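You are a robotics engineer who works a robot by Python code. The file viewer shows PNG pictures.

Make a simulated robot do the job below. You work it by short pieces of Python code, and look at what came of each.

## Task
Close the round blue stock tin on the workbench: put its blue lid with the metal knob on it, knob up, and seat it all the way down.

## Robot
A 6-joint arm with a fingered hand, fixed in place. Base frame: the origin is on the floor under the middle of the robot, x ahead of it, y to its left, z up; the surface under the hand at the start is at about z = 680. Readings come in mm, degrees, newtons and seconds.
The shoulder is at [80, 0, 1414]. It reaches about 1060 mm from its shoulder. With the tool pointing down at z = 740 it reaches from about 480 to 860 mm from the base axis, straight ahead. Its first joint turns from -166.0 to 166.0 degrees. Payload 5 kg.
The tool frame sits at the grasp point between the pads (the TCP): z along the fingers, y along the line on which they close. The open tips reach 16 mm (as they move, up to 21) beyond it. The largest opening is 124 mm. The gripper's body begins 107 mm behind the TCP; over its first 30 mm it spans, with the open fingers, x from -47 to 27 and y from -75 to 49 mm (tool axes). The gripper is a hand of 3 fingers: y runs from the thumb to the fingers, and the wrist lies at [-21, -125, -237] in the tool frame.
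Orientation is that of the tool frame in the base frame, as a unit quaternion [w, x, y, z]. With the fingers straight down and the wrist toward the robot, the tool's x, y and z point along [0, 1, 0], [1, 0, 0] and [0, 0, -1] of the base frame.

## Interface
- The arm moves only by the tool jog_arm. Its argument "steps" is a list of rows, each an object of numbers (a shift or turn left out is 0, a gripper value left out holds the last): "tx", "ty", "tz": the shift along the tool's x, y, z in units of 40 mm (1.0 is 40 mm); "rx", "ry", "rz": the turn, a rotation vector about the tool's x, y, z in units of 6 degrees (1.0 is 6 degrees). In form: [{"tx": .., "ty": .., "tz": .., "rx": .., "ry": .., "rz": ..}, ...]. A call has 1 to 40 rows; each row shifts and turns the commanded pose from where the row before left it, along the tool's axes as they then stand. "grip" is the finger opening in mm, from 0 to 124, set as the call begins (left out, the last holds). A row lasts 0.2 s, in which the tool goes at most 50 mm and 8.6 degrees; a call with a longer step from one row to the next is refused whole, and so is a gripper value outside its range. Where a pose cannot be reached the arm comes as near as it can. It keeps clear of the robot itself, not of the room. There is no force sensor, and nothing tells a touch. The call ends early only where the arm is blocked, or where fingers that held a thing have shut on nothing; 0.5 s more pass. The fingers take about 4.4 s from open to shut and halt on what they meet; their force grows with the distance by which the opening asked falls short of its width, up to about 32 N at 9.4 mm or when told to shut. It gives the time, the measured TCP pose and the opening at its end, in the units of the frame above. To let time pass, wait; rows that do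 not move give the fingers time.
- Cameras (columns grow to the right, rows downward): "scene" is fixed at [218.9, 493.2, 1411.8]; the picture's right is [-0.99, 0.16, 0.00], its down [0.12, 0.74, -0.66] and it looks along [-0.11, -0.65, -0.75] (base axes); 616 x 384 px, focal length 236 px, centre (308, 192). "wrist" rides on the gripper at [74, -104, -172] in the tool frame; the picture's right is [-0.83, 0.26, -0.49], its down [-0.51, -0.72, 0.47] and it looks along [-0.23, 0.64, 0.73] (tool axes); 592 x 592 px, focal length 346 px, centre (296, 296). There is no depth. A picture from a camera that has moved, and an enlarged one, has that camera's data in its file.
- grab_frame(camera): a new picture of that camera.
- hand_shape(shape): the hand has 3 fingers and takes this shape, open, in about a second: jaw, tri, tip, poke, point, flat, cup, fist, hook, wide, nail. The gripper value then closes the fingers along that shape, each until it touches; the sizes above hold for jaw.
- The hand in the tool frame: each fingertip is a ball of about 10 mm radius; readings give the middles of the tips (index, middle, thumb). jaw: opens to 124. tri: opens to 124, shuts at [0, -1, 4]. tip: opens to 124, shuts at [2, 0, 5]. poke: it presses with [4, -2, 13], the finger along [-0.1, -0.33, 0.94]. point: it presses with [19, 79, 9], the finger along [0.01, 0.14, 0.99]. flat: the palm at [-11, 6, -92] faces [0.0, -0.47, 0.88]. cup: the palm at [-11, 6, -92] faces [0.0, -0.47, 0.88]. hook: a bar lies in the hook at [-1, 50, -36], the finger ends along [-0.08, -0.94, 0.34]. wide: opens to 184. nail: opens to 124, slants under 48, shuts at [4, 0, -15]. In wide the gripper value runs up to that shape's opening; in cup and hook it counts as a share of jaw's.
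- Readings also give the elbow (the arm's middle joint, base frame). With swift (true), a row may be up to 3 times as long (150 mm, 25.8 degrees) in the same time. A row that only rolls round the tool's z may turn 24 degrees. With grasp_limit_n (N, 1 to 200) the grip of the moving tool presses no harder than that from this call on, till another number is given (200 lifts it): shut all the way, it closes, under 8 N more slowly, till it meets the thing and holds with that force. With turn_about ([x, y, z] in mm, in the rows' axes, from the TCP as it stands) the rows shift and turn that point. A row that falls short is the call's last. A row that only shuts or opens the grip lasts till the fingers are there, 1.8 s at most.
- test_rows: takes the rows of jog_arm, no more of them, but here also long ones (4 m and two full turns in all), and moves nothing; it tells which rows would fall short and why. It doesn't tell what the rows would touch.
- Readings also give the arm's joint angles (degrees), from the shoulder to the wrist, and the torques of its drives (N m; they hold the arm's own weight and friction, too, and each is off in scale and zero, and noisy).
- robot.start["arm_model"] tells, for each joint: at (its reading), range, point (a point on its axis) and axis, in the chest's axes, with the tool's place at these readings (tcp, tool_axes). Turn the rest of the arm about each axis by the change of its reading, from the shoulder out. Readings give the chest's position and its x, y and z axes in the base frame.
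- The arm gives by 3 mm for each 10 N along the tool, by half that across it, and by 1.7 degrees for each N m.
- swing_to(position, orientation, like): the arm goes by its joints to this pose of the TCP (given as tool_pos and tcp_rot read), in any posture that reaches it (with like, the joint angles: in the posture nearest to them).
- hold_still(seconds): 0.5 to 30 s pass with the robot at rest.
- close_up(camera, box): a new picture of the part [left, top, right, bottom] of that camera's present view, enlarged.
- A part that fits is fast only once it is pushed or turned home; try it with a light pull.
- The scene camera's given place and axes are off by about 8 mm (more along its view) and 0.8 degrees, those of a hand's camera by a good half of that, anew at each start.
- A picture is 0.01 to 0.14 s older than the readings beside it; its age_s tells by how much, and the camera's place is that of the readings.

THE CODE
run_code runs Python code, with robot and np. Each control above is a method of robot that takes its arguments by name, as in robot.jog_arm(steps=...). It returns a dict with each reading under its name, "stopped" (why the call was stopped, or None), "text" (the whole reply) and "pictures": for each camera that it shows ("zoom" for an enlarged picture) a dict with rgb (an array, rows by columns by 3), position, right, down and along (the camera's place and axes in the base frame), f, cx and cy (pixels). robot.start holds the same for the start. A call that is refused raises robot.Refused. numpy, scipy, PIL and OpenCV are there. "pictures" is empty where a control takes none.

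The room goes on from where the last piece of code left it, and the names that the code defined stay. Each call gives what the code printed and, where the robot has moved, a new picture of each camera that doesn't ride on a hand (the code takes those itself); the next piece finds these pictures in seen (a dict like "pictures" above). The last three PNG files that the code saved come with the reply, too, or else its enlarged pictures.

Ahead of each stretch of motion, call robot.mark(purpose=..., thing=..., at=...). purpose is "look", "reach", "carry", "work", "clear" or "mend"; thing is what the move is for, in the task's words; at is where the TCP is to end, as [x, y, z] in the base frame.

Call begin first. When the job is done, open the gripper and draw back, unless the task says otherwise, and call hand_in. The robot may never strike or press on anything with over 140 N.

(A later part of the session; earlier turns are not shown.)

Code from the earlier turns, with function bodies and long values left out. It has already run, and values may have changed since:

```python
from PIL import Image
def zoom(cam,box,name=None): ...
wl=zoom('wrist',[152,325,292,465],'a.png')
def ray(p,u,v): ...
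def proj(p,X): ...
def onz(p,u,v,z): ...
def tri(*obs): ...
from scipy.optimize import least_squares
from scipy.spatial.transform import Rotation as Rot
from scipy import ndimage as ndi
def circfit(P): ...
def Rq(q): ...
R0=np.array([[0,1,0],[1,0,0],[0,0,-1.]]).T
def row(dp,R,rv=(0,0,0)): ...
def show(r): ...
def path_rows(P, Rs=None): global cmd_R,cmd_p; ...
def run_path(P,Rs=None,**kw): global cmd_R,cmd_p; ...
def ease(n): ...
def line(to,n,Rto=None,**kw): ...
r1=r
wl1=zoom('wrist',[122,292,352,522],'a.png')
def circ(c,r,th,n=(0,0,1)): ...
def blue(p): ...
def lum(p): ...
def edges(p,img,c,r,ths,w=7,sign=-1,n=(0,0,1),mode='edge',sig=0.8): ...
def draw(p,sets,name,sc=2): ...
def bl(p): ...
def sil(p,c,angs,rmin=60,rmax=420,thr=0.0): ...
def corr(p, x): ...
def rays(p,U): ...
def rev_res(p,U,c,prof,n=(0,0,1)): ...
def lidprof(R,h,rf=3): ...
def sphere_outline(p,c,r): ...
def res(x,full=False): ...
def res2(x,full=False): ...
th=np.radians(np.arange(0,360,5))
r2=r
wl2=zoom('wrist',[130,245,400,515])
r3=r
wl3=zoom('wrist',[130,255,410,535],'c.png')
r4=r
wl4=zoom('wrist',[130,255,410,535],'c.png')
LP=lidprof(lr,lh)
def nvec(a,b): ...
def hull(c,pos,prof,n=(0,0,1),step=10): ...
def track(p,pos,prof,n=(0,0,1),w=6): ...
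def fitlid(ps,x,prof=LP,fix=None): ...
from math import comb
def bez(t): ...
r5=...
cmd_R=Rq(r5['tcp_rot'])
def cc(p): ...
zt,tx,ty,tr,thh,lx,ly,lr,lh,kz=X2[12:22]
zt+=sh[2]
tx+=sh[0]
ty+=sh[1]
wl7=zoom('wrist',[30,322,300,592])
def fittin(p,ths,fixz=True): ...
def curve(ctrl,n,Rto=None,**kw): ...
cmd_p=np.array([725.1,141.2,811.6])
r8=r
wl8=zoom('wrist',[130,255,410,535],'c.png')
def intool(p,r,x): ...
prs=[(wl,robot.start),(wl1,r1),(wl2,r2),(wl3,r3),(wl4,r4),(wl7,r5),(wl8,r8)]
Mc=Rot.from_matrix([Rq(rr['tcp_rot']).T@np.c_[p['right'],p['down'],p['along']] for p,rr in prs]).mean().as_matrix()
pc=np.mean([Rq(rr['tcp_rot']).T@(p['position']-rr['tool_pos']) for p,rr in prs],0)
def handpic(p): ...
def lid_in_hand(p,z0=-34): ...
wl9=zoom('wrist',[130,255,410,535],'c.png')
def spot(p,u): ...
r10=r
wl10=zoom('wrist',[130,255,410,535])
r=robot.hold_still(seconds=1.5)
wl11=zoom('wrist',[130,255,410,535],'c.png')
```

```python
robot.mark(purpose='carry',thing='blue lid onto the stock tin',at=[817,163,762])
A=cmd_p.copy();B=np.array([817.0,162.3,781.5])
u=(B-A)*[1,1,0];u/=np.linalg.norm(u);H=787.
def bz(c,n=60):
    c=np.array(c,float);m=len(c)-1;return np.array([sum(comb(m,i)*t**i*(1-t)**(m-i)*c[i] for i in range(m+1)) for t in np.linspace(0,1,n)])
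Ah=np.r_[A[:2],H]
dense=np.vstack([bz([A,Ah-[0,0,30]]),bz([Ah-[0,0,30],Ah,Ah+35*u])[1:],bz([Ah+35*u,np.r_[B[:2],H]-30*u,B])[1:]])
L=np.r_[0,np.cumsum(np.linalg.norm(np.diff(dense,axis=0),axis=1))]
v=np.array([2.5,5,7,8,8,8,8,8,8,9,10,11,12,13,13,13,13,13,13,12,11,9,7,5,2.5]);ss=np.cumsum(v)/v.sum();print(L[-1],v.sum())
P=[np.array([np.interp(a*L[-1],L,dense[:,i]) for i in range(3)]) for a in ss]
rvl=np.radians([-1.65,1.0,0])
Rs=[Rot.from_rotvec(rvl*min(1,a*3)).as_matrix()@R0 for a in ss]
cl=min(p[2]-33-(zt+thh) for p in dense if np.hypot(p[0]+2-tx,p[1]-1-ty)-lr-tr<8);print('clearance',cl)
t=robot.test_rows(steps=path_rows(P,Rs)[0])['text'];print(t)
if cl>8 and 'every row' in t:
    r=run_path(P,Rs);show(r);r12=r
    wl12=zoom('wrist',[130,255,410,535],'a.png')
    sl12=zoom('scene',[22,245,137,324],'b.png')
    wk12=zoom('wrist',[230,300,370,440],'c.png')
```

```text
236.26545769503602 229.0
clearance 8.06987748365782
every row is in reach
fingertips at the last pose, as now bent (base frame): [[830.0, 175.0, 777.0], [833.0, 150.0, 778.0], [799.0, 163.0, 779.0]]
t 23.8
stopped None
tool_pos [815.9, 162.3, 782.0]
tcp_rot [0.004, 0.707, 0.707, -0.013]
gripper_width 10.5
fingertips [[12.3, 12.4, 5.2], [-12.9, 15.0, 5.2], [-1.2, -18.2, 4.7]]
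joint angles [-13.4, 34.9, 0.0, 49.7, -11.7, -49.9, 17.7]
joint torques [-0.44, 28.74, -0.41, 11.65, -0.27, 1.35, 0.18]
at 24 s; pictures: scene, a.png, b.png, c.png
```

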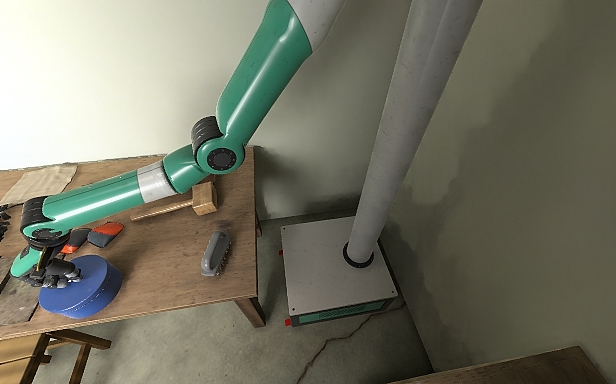

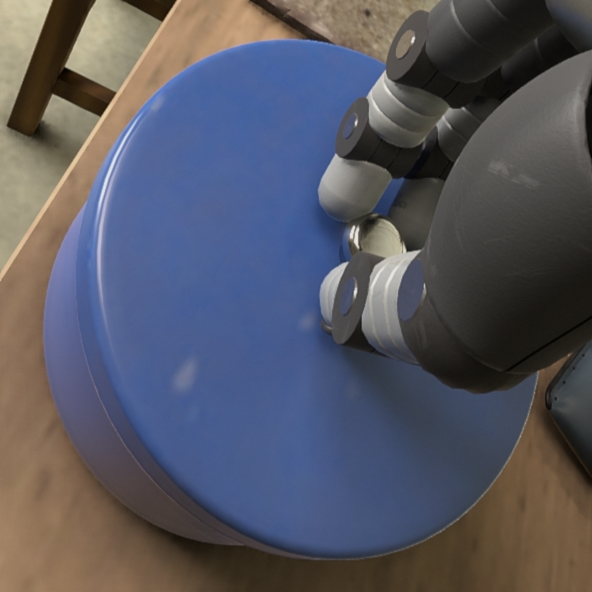

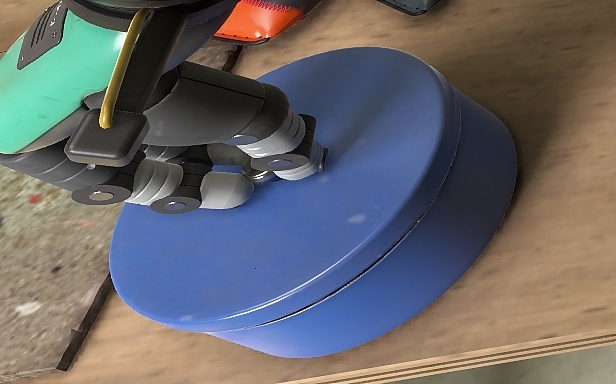

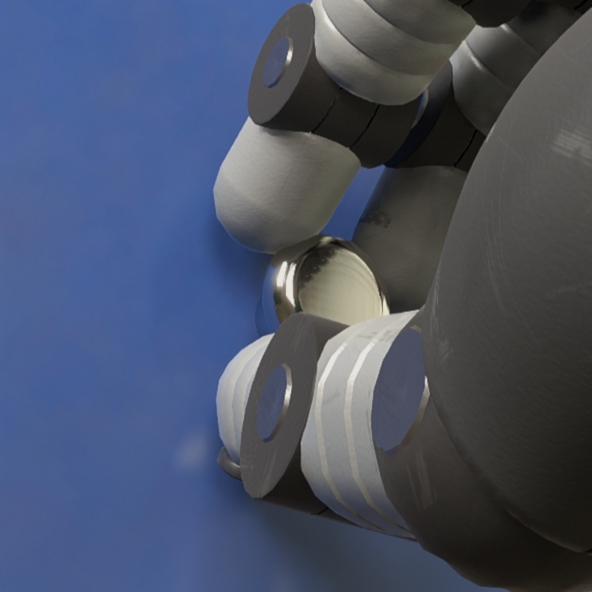

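```python
def fitboth(p,xl,xt,name=None):
    c=cc(p);xl=np.array(xl,float);xt=np.array(xt,float)
    TP=[(0.5,tr),(thh,tr)]
    for w in (8,4,3):
        el=track(p,xl[:3],LP,nvec(*xl[3:]),w); el=el[rev_res(c,el,xt,TP)>1.5]
        et=track(p,xt,TP,(0,0,1),w); et=et[rev_res(c,et,xl[:3],LP,nvec(*xl[3:]))>1.5]
        s=least_squares(lambda x:rev_res(c,el,x[:3],LP,nvec(*x[3:])),xl,loss='soft_l1',f_scale=.2);xl=s.x
        s2=least_squares(lambda x:rev_res(c,et,[x[0],x[1],zt],TP),xt[:2],loss='soft_l1',f_scale=.2);xt=np.r_[s2.x,zt]
    sd=lambda s:np.sqrt(np.diag(np.linalg.inv(s.jac.T@s.jac)))*0.25
    print('lid',xl,len(el),np.std(s.fun).round(2),sd(s));print('tin',xt,len(et),np.std(s2.fun).round(2),sd(s2))
    if name: draw(p,[el,et,proj(c,circ(xl[:3],lr,th,nvec(*xl[3:]))),proj(c,circ(xt+[0,0,thh],tr,th))],name)
    return xl,xt,el,et
fw=fitboth(wl12,[tx,ty,749,0,0],[tx,ty,zt],'a.png')
fs=fitboth(sl12,[tx,ty,749,0,0],[tx,ty,zt],'b.png')
we12=zoom('wrist',[145,390,285,530],'c.png')
```

```text
lid [818.47 160.97 748.15  -1.53  -0.34] 71 0.18 [0.1  0.09 0.15 0.3  0.25]
tin [819.14 161.17 681.77] 27 0.05 [0.14 0.1 ]
lid [819.45 160.26 745.68  -2.37  -0.4 ] 43 0.35 [0.58 0.34 0.59 0.33 0.22]
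tin [818.45 160.86 681.77] 50 1.18 [0.09 0.08]
at 24 s; pictures: a.png, b.png, c.png
```

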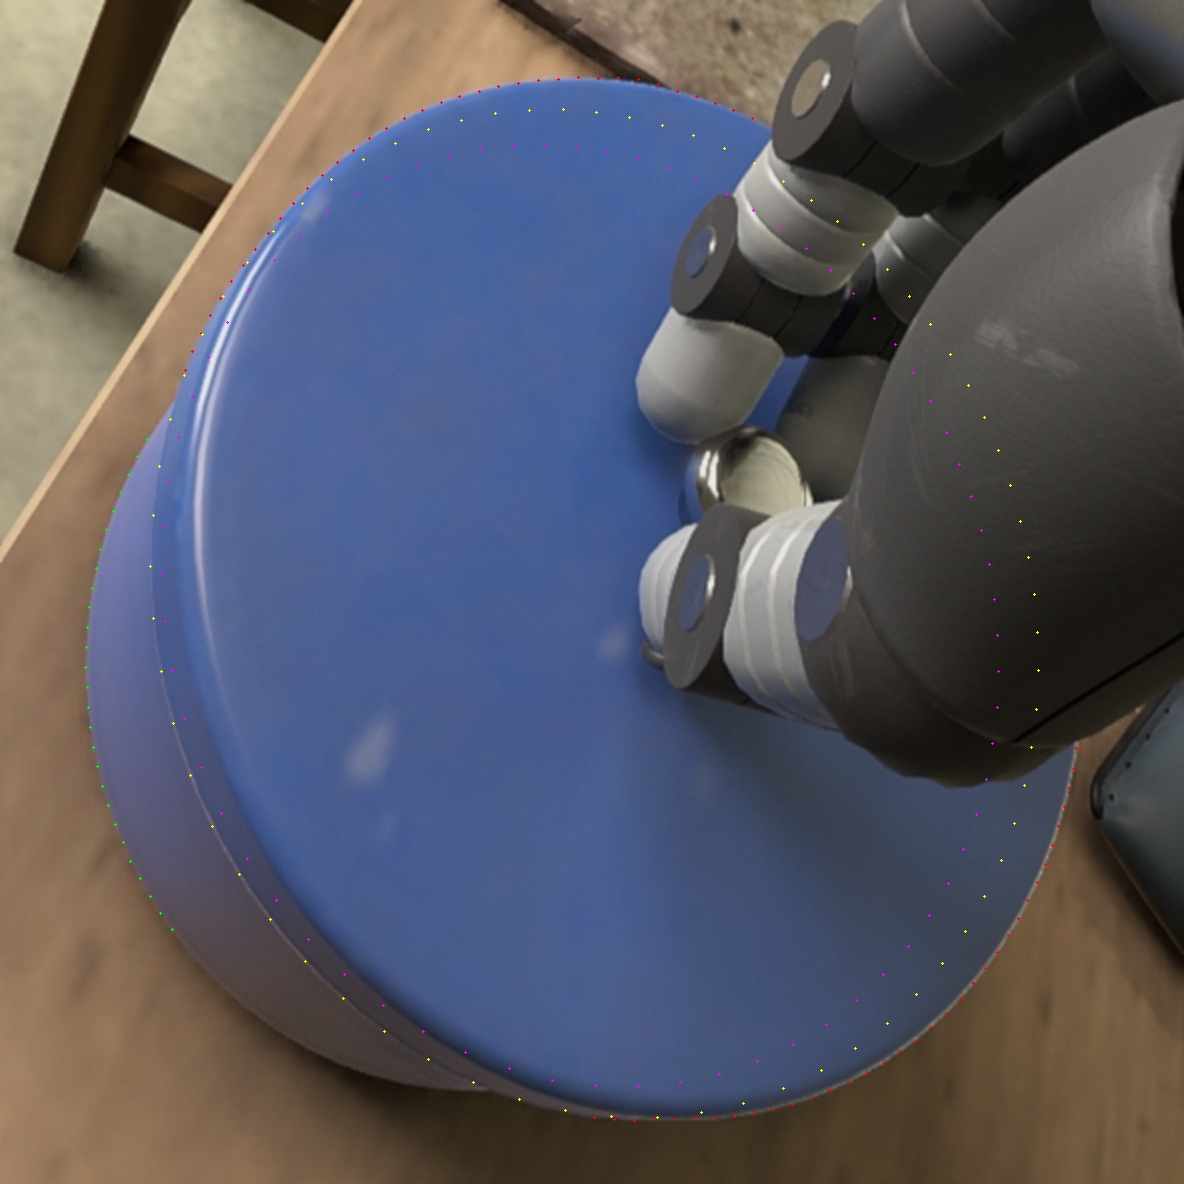

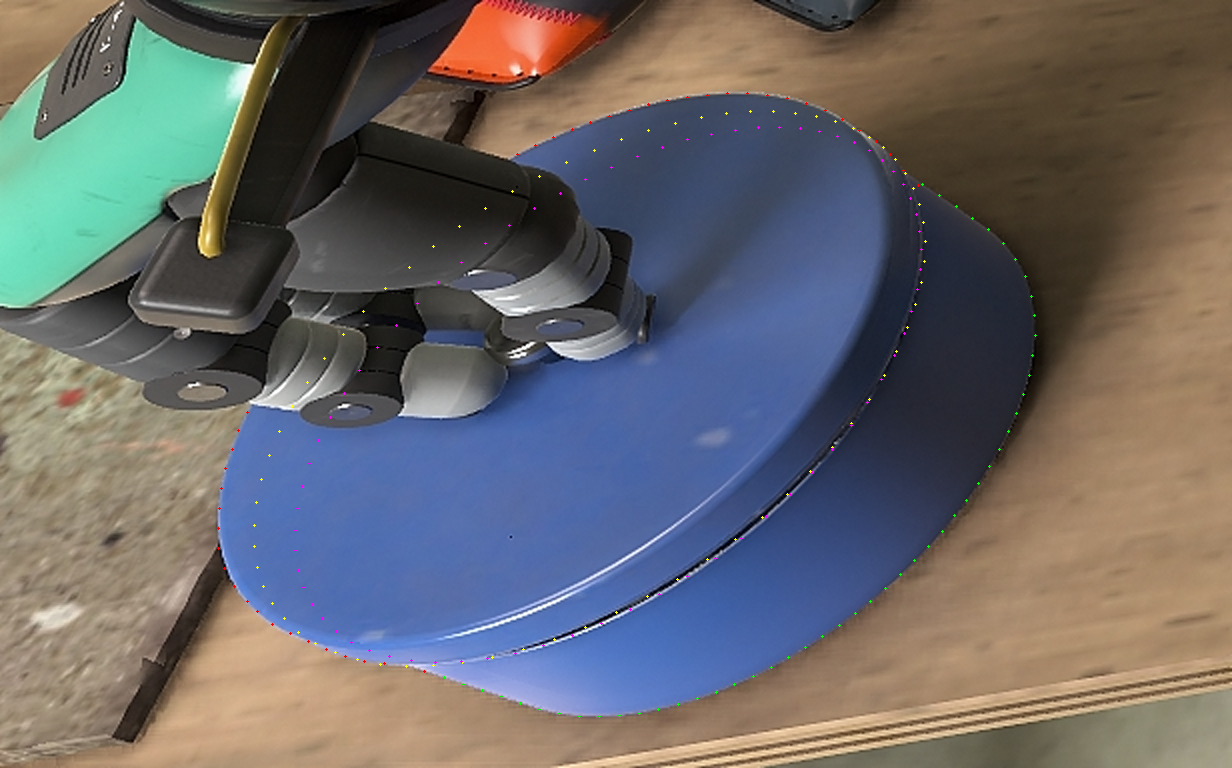

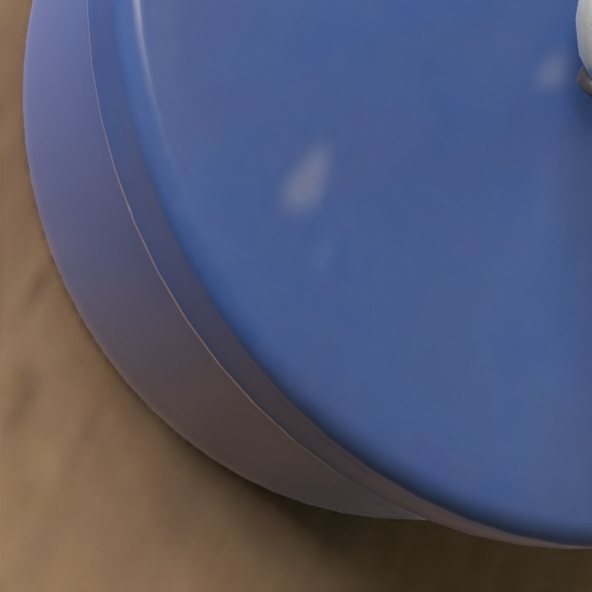

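```python
def refine(p,f):
    xl,xt,el,et=f;c=cc(p)
    er=edges(c,p['rgb'][...,0].astype(float),xl[:3],lr,np.arange(125,200,2.5),w=4,mode='ridge',n=nvec(*xl[3:]),sig=0.5)
    e=np.vstack([el,er])
    s=least_squares(lambda x:np.r_[rev_res(c,el,x[:3],LP,nvec(*x[3:])),rev_res(c,er,x[:3],LP,nvec(*x[3:]))+0.1],xl,loss='soft_l1',f_scale=.2)
    print('lid',s.x,len(er),np.std(s.fun).round(2),'rel',s.x[:3]-xt-[0,0,thh]);return s.x
xl=refine(wl12,fw)
print('knob in hand',Rq(r12['tcp_rot']).T@(xl[:3]+29*nvec(xl[3]+.2,xl[4]-.4)-r12['tool_pos']))
for p,r_ in ((wl11,r10),):
    print(fitlid([p],[632,149,692,0,0])[0])
print(np.degrees(Rot.from_matrix(Rq(r12['tcp_rot'])@R0.T).as_rotvec()), np.degrees(Rot.from_matrix(np.c_[wl12['right'],wl12['down'],wl12['along']]@Mc.T@R0.T).as_rotvec()))
```

```text
lid [818.45 161.01 748.05  -1.74  -0.12] 29 0.18 rel [-0.68 -0.15  7.62]
knob in hand [-1.43  1.84  4.98]
[632.73 149.49 692.73  -1.06  -1.19]
[-1.38  0.73  0.  ] [-1.36  0.78  0.  ]
at 24 s; pictures: none, as the robot has not moved
```

```python
def adjust(dp,rv,n,piv,**kw):
    dR=Rot.from_rotvec(np.radians(rv)).as_matrix();piv=np.array(piv,float)
    return line(cmd_p+piv-dR@piv+np.array(dp),n,dR@cmd_R,**kw)
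robot.mark(purpose='carry',thing='blue lid onto the stock tin',at=[818,163,762])
r=adjust([0.5,0.1,-5.3],[-0.5,1.4,0],3,[2,-1,-33.5]);show(r);r13=r
wl13=zoom('wrist',[130,255,410,535]);sl13=zoom('scene',[22,245,137,324],'b.png')
fw=fitboth(wl13,[tx,ty,743,0,0],[tx,ty,zt],'a.png');xl=refine(wl13,fw)
fs=fitboth(sl13,[tx,ty,743,0,0],[tx,ty,zt])
```

```text
t 24.8
stopped None
tool_pos [818.4, 163.9, 777.3]
tcp_rot [-0.002, 0.708, 0.706, -0.025]
gripper_width 10.5
fingertips [[12.3, 12.4, 5.2], [-12.9, 15.0, 5.2], [-1.2, -18.2, 4.7]]
joint angles [-13.6, 36.7, 0.0, 46.1, -12.2, -49.7, 18.1]
joint torques [-0.04, 29.72, -0.5, 11.18, -0.25, 1.31, 0.15]
lid [818.35 162.75 743.07  -0.57   0.37] 72 0.17 [0.11 0.08 0.15 0.33 0.26]
tin [818.38 161.54 681.77] 25 0.05 [0.15 0.11]
lid [818.38 162.75 743.03  -0.59   0.44] 30 0.17 rel [0.   1.21 2.6 ]
lid [819.5  161.91 741.06  -1.61   0.02] 42 0.37 [1.06 0.49 0.84 0.48 0.2 ]
tin [818.45 160.84 681.77] 49 1.09 [0.09 0.08]
at 25 s; pictures: scene, b.png, a.png
```

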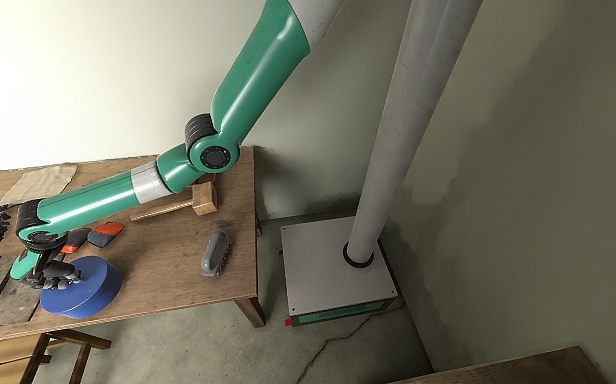

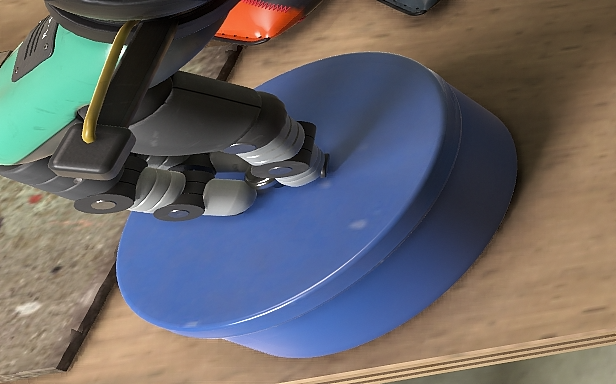

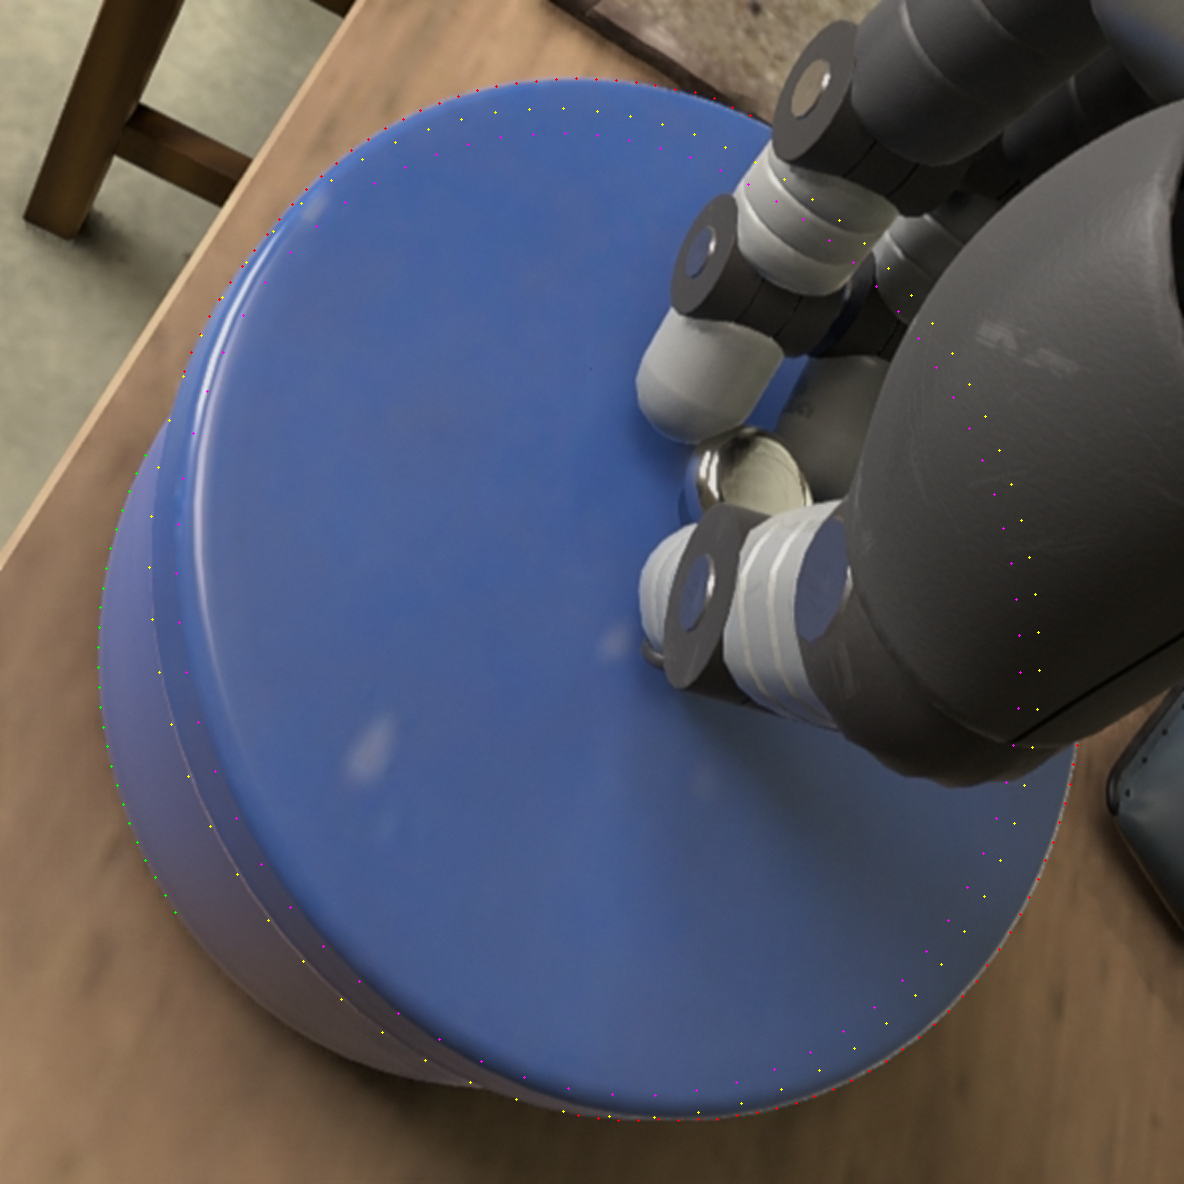

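```python
def look(z,tag=''):
    global wl_,sl_,fw,fs,xl
    wl_=zoom('wrist',[130,255,410,535]);sl_=zoom('scene',[22,245,137,324],'b.png')
    fw=fitboth(wl_,[tx,ty,z,0,0],[tx,ty,zt],'a.png');xl=refine(wl_,fw)
    fs=fitboth(sl_,[tx,ty,z,0,0],[tx,ty,zt])
r=adjust([0.1,-1.6,-1.0],[0,0.3,0],1,[0,-2,-33.5]);show(r)
look(742)
```

```text
t 25.3
stopped None
tool_pos [817.3, 162.4, 775.9]
tcp_rot [-0.005, 0.706, 0.707, -0.028]
gripper_width 10.5
fingertips [[12.3, 12.4, 5.2], [-12.9, 15.0, 5.2], [-1.2, -18.2, 4.7]]
joint angles [-13.3, 37.3, 0.0, 45.2, -11.7, -49.7, 17.7]
joint torques [0.11, 29.47, -0.41, 11.25, -0.13, 1.2, 0.11]
lid [819.81 159.94 741.4   -0.16   0.38] 71 0.17 [0.11 0.09 0.15 0.36 0.27]
tin [819.18 160.28 681.77] 27 0.04 [0.14 0.09]
lid [819.84 159.94 741.36  -0.18   0.44] 30 0.17 rel [ 0.66 -0.33  0.93]
lid [820.4  160.04 739.76  -0.71  -0.05] 42 0.25 [0.66 0.36 0.63 0.37 0.2 ]
tin [818.46 160.85 681.77] 49 1.1 [0.09 0.08]
at 25 s; pictures: scene, b.png, a.png
```

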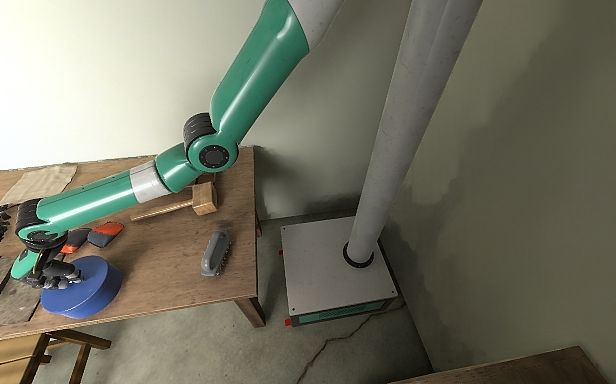

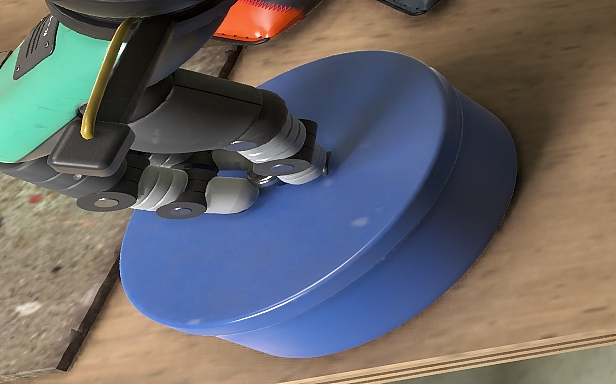

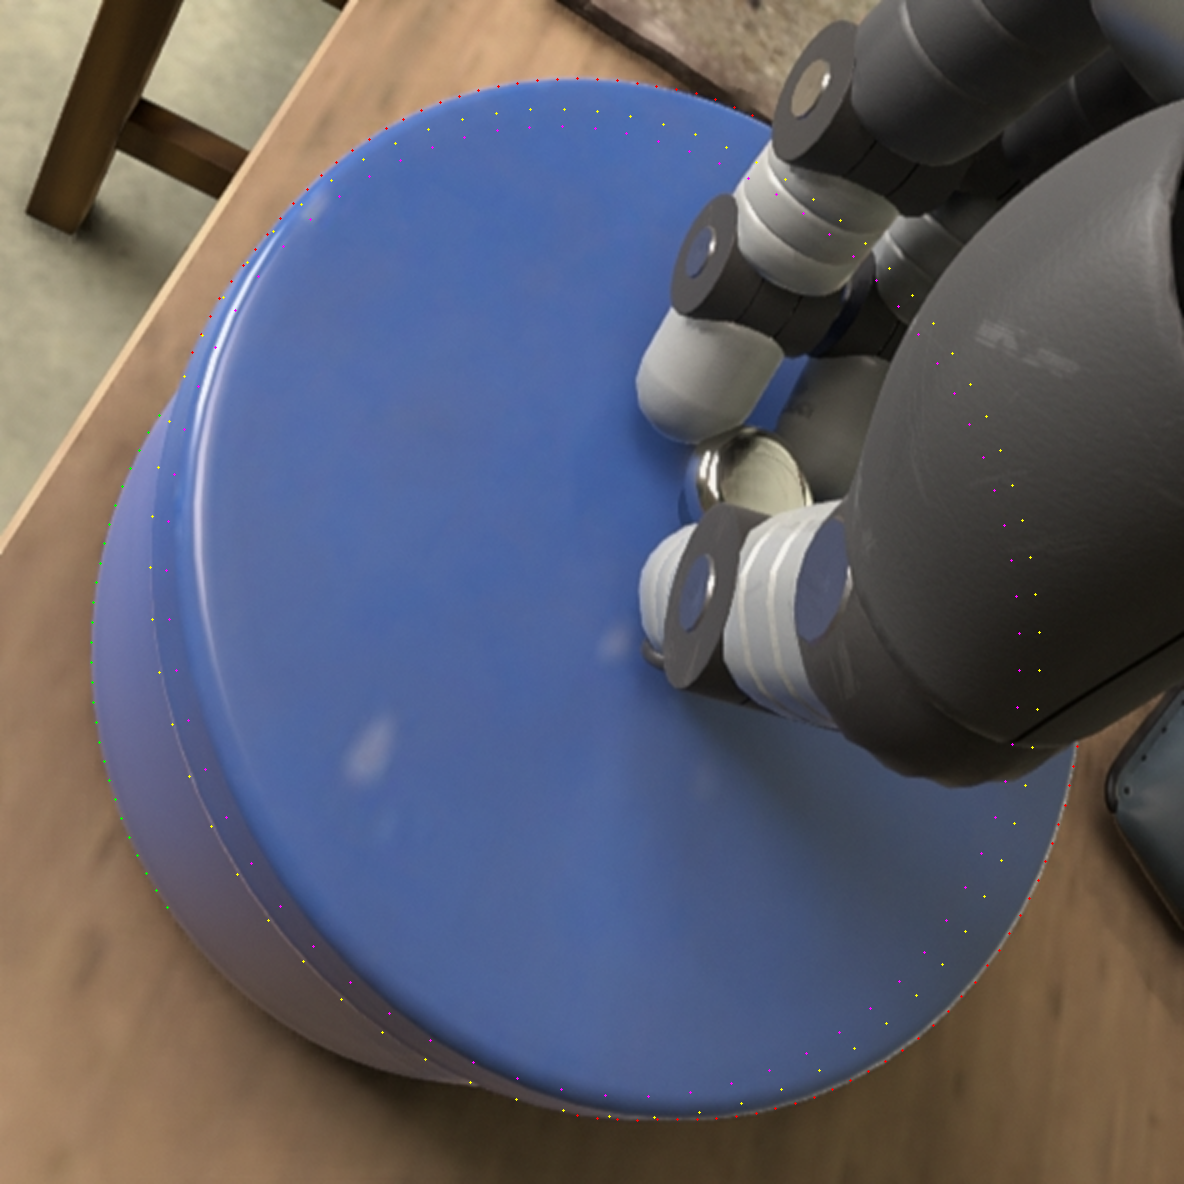

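```python
print(cmd_p)
r=run_path([cmd_p+d for d in ([-0.5,0,-1],[-0.5,0,-3],[-0.5,0,-5.5],[-0.5,0,-7.5])]);show(r);print(cmd_p)
look(735)
```

```text
[818.59 161.09 775.23]
t 26.6
stopped None
tool_pos [818.8, 162.8, 769.1]
tcp_rot [-0.005, 0.707, 0.706, -0.027]
gripper_width 10.5
fingertips [[12.3, 12.4, 5.2], [-12.9, 15.0, 5.2], [-1.2, -18.2, 4.7]]
joint angles [-13.4, 37.6, 0.0, 43.4, -12.1, -48.3, 18.2]
joint torques [0.42, 29.5, -0.4, 10.69, -0.22, 1.36, 0.12]
[818.09 161.09 767.73]
lid [818.96 159.47 734.21   0.39   0.11] 72 0.13 [0.1  0.09 0.14 0.27 0.24]
tin [819.24 160.19 681.77] 26 0.04 [0.15 0.1 ]
lid [818.92 159.53 734.08   0.12   0.39] 30 0.14 rel [-0.32 -0.66 -6.35]
lid [819.77 159.66 732.27  -1.39   0.1 ] 42 0.27 [0.71 0.38 0.66 0.42 0.22]
tin [818.47 160.87 681.77] 47 0.83 [0.09 0.08]
at 27 s; pictures: scene, b.png, a.png
```

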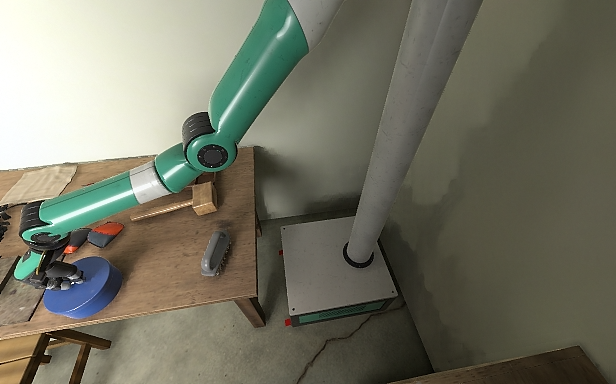

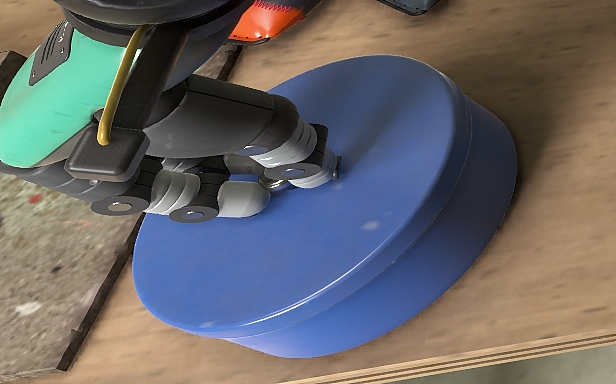

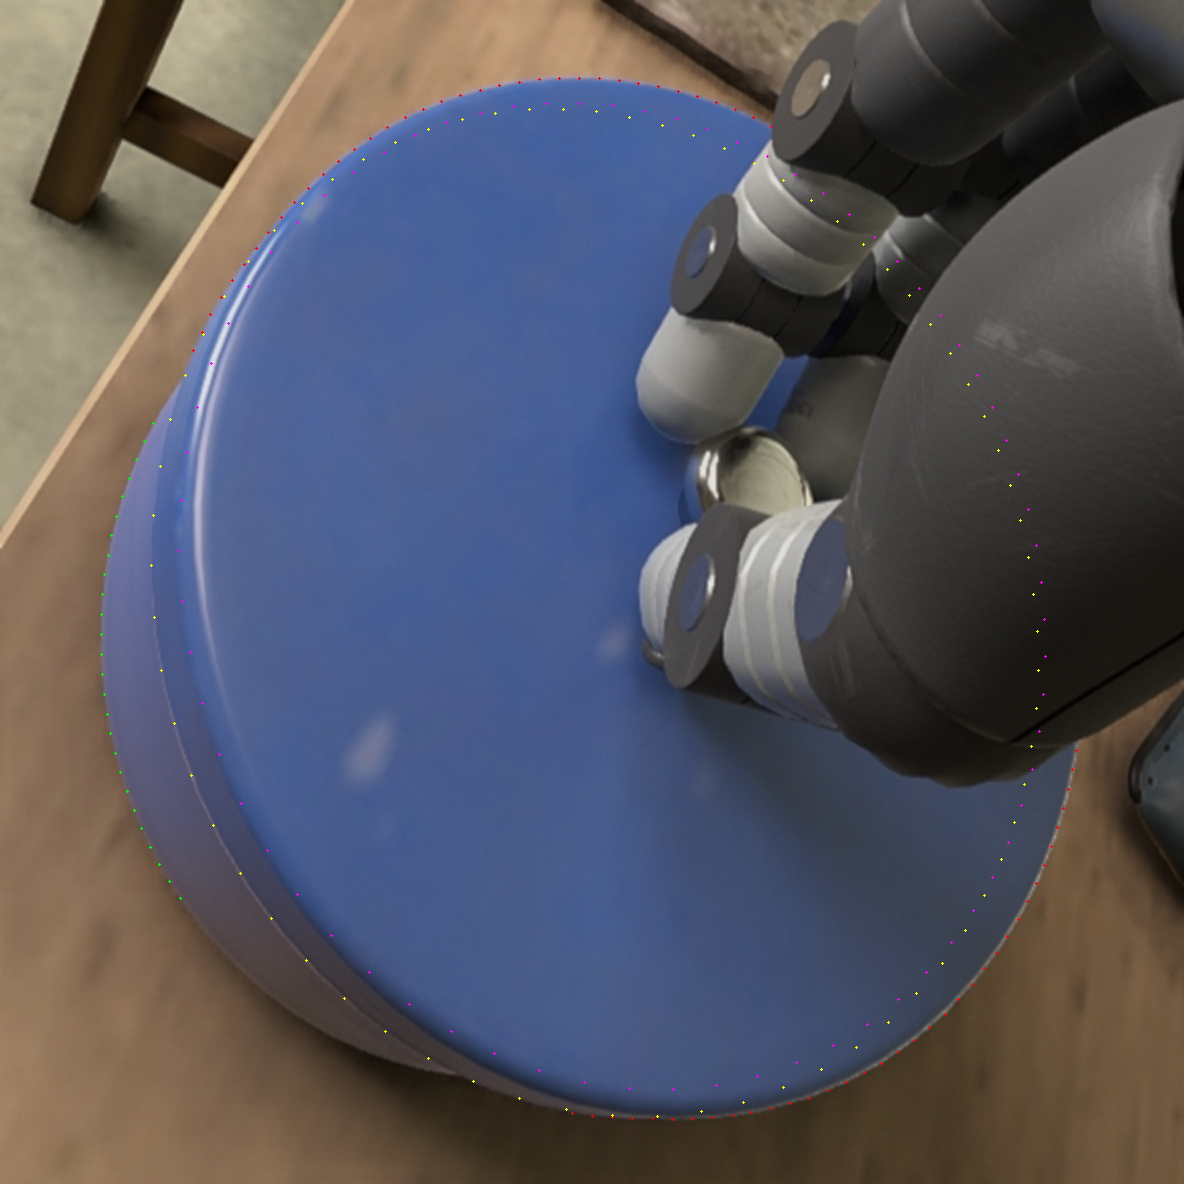

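```python
robot.mark(purpose='work',thing='blue lid, pressed home on the tin',at=[818,162,761])
r=run_path([cmd_p+[0,0.2,-d] for d in (2,4,6,8,10)]);show(r);print(cmd_p)
look(729)
wk_=zoom('wrist',[230,300,370,440],'c.png')
```

```text
t 27.8
stopped None
tool_pos [820.4, 162.9, 760.9]
tcp_rot [-0.005, 0.707, 0.707, -0.026]
gripper_width 10.4
fingertips [[11.9, 11.2, 3.3], [-12.9, 15.0, 5.2], [0.0, -18.8, 4.0]]
joint angles [-13.4, 38.3, 0.0, 40.9, -12.4, -46.4, 18.7]
joint torques [0.05, 25.73, -0.43, 9.03, -0.15, 0.99, 0.09]
[818.09 161.29 757.73]
lid [819.91 160.59 728.73   0.08   0.23] 73 0.13 [0.1  0.09 0.14 0.27 0.24]
tin [819.55 161.07 681.77] 27 0.05 [0.14 0.11]
lid [819.82 160.67 728.6   -0.25   0.52] 30 0.15 rel [  0.28  -0.41 -11.83]
lid [820.55 159.83 725.51  -1.55   0.34] 44 0.31 [0.61 0.32 0.58 0.37 0.19]
tin [818.44 160.84 681.77] 45 0.4 [0.09 0.08]
at 28 s; pictures: scene, b.png, a.png, c.png
```

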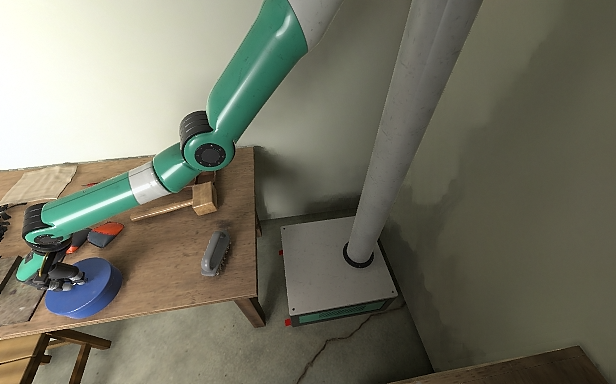

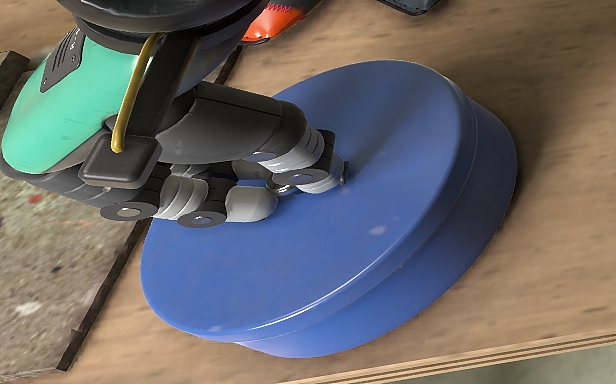

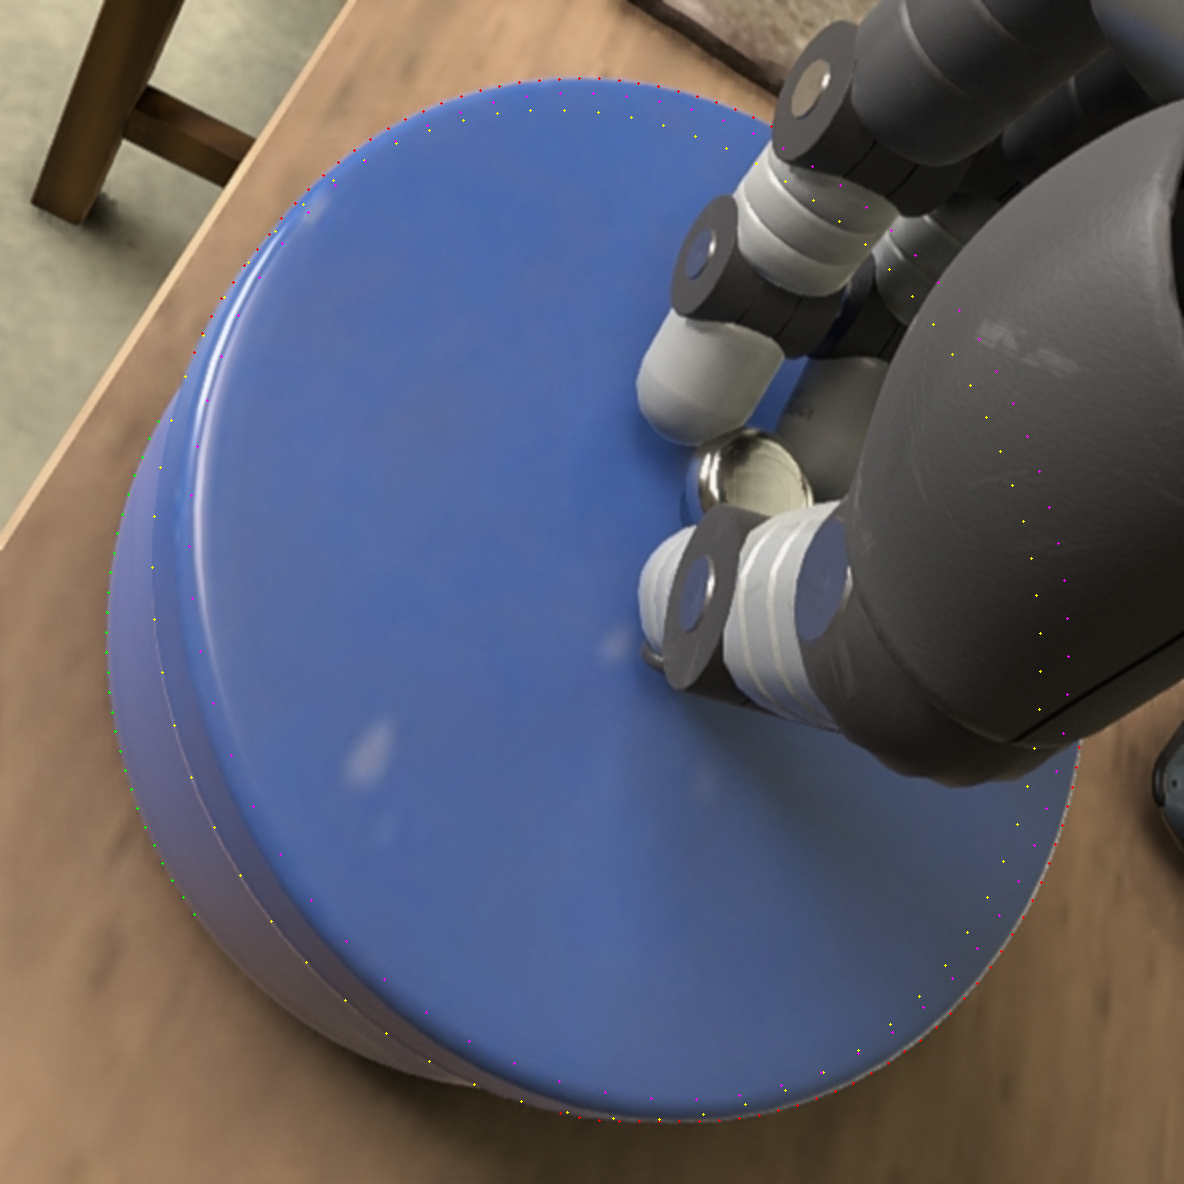

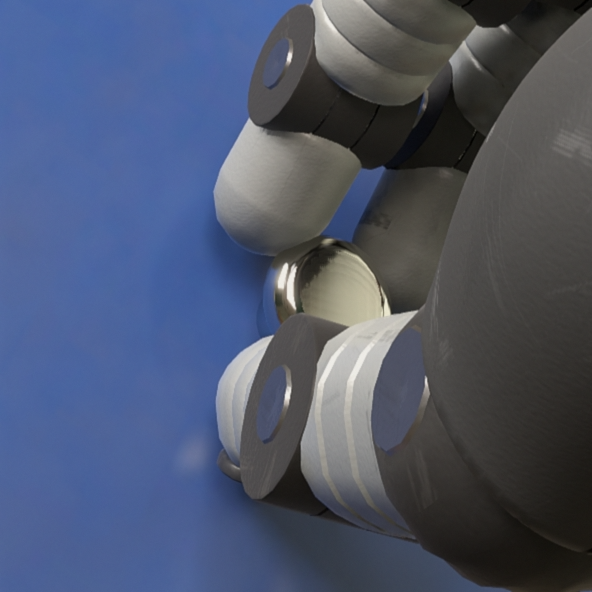

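```python
edge0=zoom('scene',[84,280,124,305])
r=run_path([cmd_p+[0,0,-d] for d in (2,4,6,8,10)]+[cmd_p+[0,0,-10]]);show(r);print(cmd_p,'force',(29.6-r['joint torques'][1])/0.755)
look(728)
edge1=zoom('scene',[84,280,124,305])
Image.fromarray(np.hstack([edge0['rgb'],edge1['rgb']])).save('c.png')
```

```text
t 29.0
stopped None
tool_pos [821.0, 162.5, 760.2]
tcp_rot [-0.004, 0.708, 0.706, -0.026]
gripper_width 7.7
fingertips [[11.5, 10.2, 4.5], [-11.6, 13.5, 4.1], [-1.1, -20.4, 5.6]]
joint angles [-13.3, 39.2, 0.0, 38.9, -12.6, -45.4, 19.1]
joint torques [-2.18, 17.86, -0.44, 3.65, 0.38, 0.78, 0.13]
[818.09 161.29 747.73] force 15.549668874172188
lid [817.57 159.74 725.33   1.83   2.  ] 42 0.08 [0.13 0.23 1.07 0.63 0.8 ]
tin [817.53 160.49 681.77] 27 0.04 [0.14 0.1 ]
lid [817.72 159.83 726.51   1.15   1.12] 30 0.14 rel [  0.19  -0.65 -13.92]
lid [820.6  159.57 724.51  -1.45   0.45] 43 0.31 [0.63 0.33 0.61 0.36 0.19]
tin [818.45 160.86 681.77] 45 0.39 [0.09 0.08]
at 29 s; pictures: scene, b.png, a.png, c.png
```

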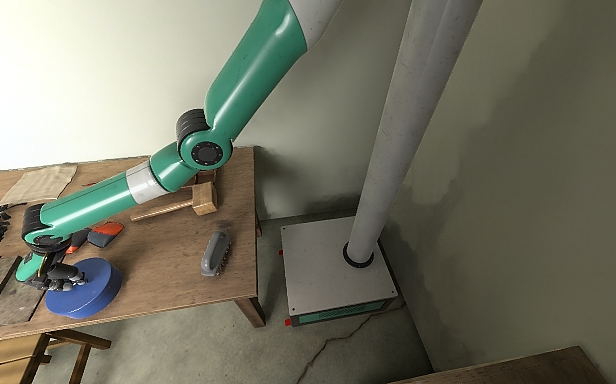

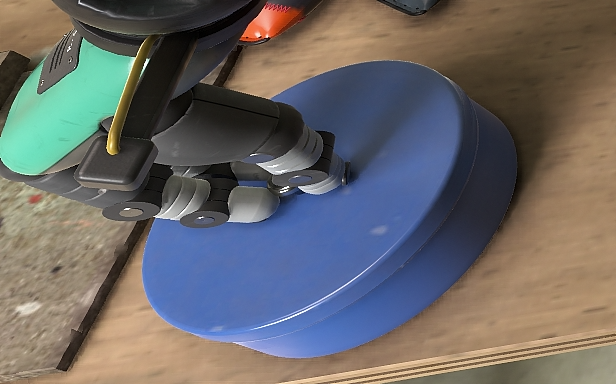

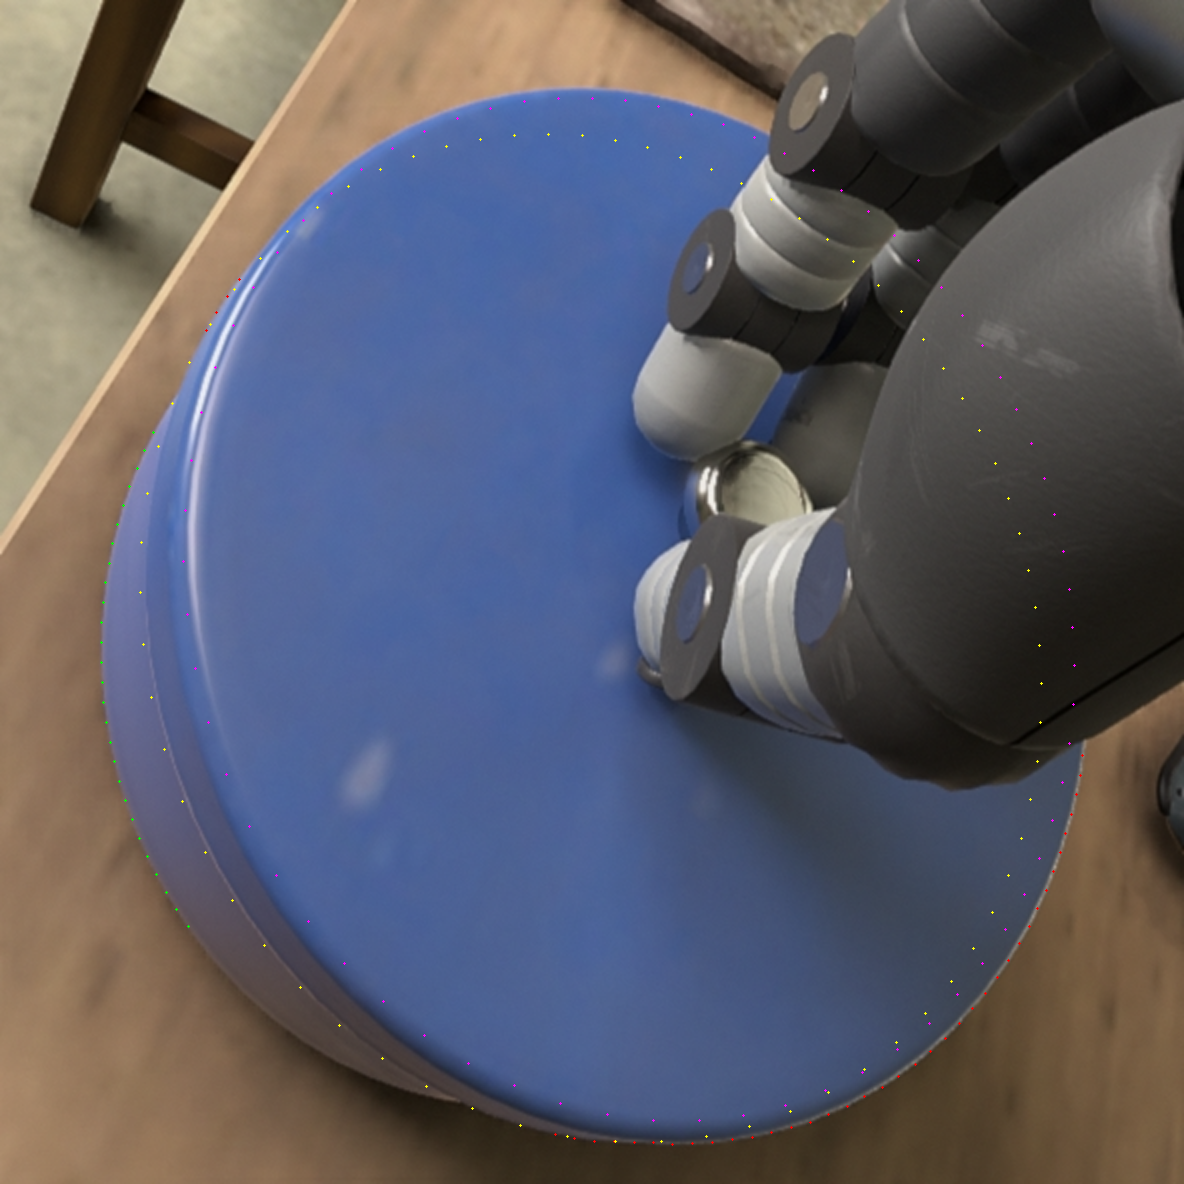

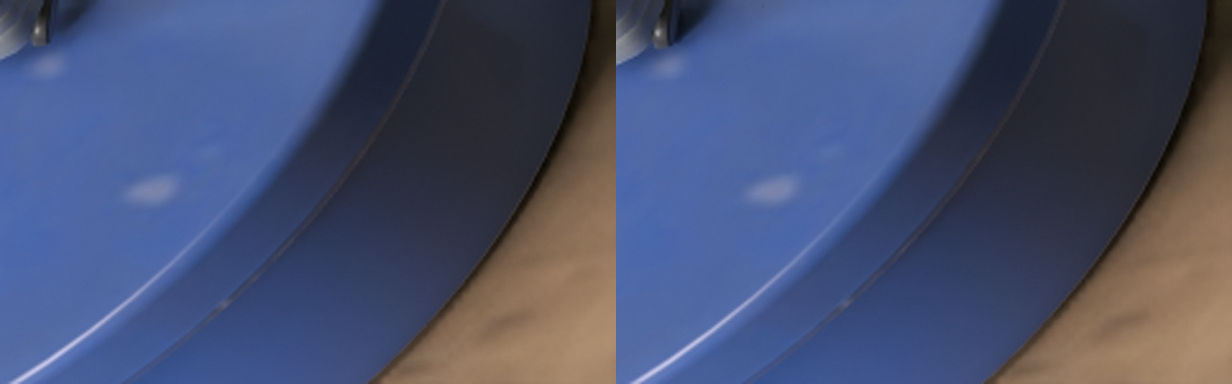

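```python
am=robot.start['arm_model'];cp=np.array([0,0,1413.8])
def fk(q):
    T=np.eye(4);ax=[];pt=[]
    for i in range(7):
        a=np.array(am['axis'][i]);p=np.array(am['point'][i]);ax.append(T[:3,:3]@a);pt.append(T[:3,:3]@p+T[:3,3])
        R=Rot.from_rotvec(a*np.radians(q[i]-am['at'][i])).as_matrix();M=np.eye(4);M[:3,:3]=R;M[:3,3]=p-R@p;T=T@M
    x=T[:3,:3]@np.array(am['tcp'])+T[:3,3]
    return x+cp,np.array([np.cross(a,x-p)/1000 for a,p in zip(ax,pt)])
D=[([-13.3,37.3,0,45.2,-11.7,-49.7,17.7],[817.3,162.4,775.9],[0.11,29.47,-0.41,11.25,-0.13,1.2,0.11]),
([-13.4,37.6,0,43.4,-12.1,-48.3,18.2],[818.8,162.8,769.1],[0.42,29.5,-0.4,10.69,-0.22,1.36,0.12]),
([-13.4,38.3,0,40.9,-12.4,-46.4,18.7],[820.4,162.9,760.9],[0.05,25.73,-0.43,9.03,-0.15,0.99,0.09]),
(r['joint angles'],r['tool_pos'],r['joint torques'])]
t0=np.array([0.2,29.6,-0.4,10.7,-0.2,1.3,0.12])
for q,p,t in D:
    x,J=fk(q);print(x,np.array(p)-x,np.linalg.lstsq(J,t0-np.array(t),rcond=None)[0])
print(r['text'])
fw=fitboth(wl_,[817.7,160,727.5,0,0.4],[tx,ty,zt]);xl=refine(wl_,fw)
```

```text
[819.39 161.77 777.13] [-2.09  0.63 -1.23] [ 1.89  0.26 -1.75]
[818.2  162.34 769.14] [ 0.6   0.46 -0.04] [-0.45  0.18  0.42]
[819.18 162.85 761.73] [ 1.22  0.05 -0.83] [-0.04 -0.2   4.73]
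[821.65 162.2  759.38] [-0.65  0.3   0.82] [-5.7  -4.35 20.83]
t: 29.0
tool_pos: [821.0, 162.5, 760.2]
tcp_rot: [-0.004, 0.708, 0.706, -0.026]
gripper_width: 7.7
shape: tri
fingertips: [[11.5, 10.2, 4.5], [-11.6, 13.5, 4.1], [-1.1, -20.4, 5.6]]
joint angles: [-13.3, 39.2, 0.0, 38.9, -12.6, -45.4, 19.1]
joint torques: [-2.18, 17.86, -0.44, 3.65, 0.38, 0.78, 0.13]
elbow: [365.0, 67.2, 1116.7]
joints allow a turn about the tool's z of: [20.0, -30.0]
chest position: [-1.4, -1.6, 1413.6]
chest axes: [[1.0, 0.0, 0.0009], [0.0, 1.0, 0.0002], [-0.0009, -0.0002, 1.0]]
lid [817.58 159.75 725.42   1.88   1.91] 42 0.08 [0.12 0.23 1.08 0.62 0.79]
tin [817.52 160.47 681.77] 27 0.04 [0.14 0.1 ]
lid [817.71 159.82 726.46   1.23   1.14] 30 0.14 rel [  0.2   -0.65 -13.97]
at 29 s; pictures: none, as the robot has not moved
```

```python
r=run_path([cmd_p+np.array([-1.5,-1.0,-10])*a for a in (.25,.5,.75,1,1)]);show(r)
x,J=fk(r['joint angles']);print(cmd_p,np.linalg.lstsq(J,t0-np.array(r['joint torques']),rcond=None)[0])
sl_=zoom('scene',[22,245,137,324],'b.png');fs=fitboth(sl_,[820,160,725,-1,0],[tx,ty,zt])
wl_=zoom('wrist',[130,255,410,535],'a.png')
edge2=zoom('scene',[84,280,124,305])
Image.fromarray(np.hstack([edge1['rgb'],edge2['rgb']])).save('c.png')
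print([spot(e,(155,190)) for e in (edge0,edge1,edge2)])
```

```text
t 30.1
stopped None
tool_pos [822.5, 163.1, 759.4]
tcp_rot [-0.007, 0.708, 0.706, -0.026]
gripper_width 8.8
fingertips [[11.6, 8.9, 4.6], [-12.1, 12.6, 3.7], [-1.1, -22.2, 5.3]]
joint angles [-13.2, 40.0, 0.0, 37.4, -12.3, -44.9, 19.0]
joint torques [-1.41, 8.41, -0.83, -2.8, 0.31, 0.12, -0.06]
[816.59 160.29 737.73] [-11.77  -4.63  38.71]
lid [820.5  159.74 724.74  -1.47   0.32] 43 0.32 [0.63 0.33 0.62 0.37 0.19]
tin [818.53 160.93 681.77] 45 0.4 [0.09 0.08]
[array([152.49, 190.44]), array([157.32, 190.27]), array([158.17, 189.49])]
at 30 s; pictures: scene, b.png, a.png, c.png
```

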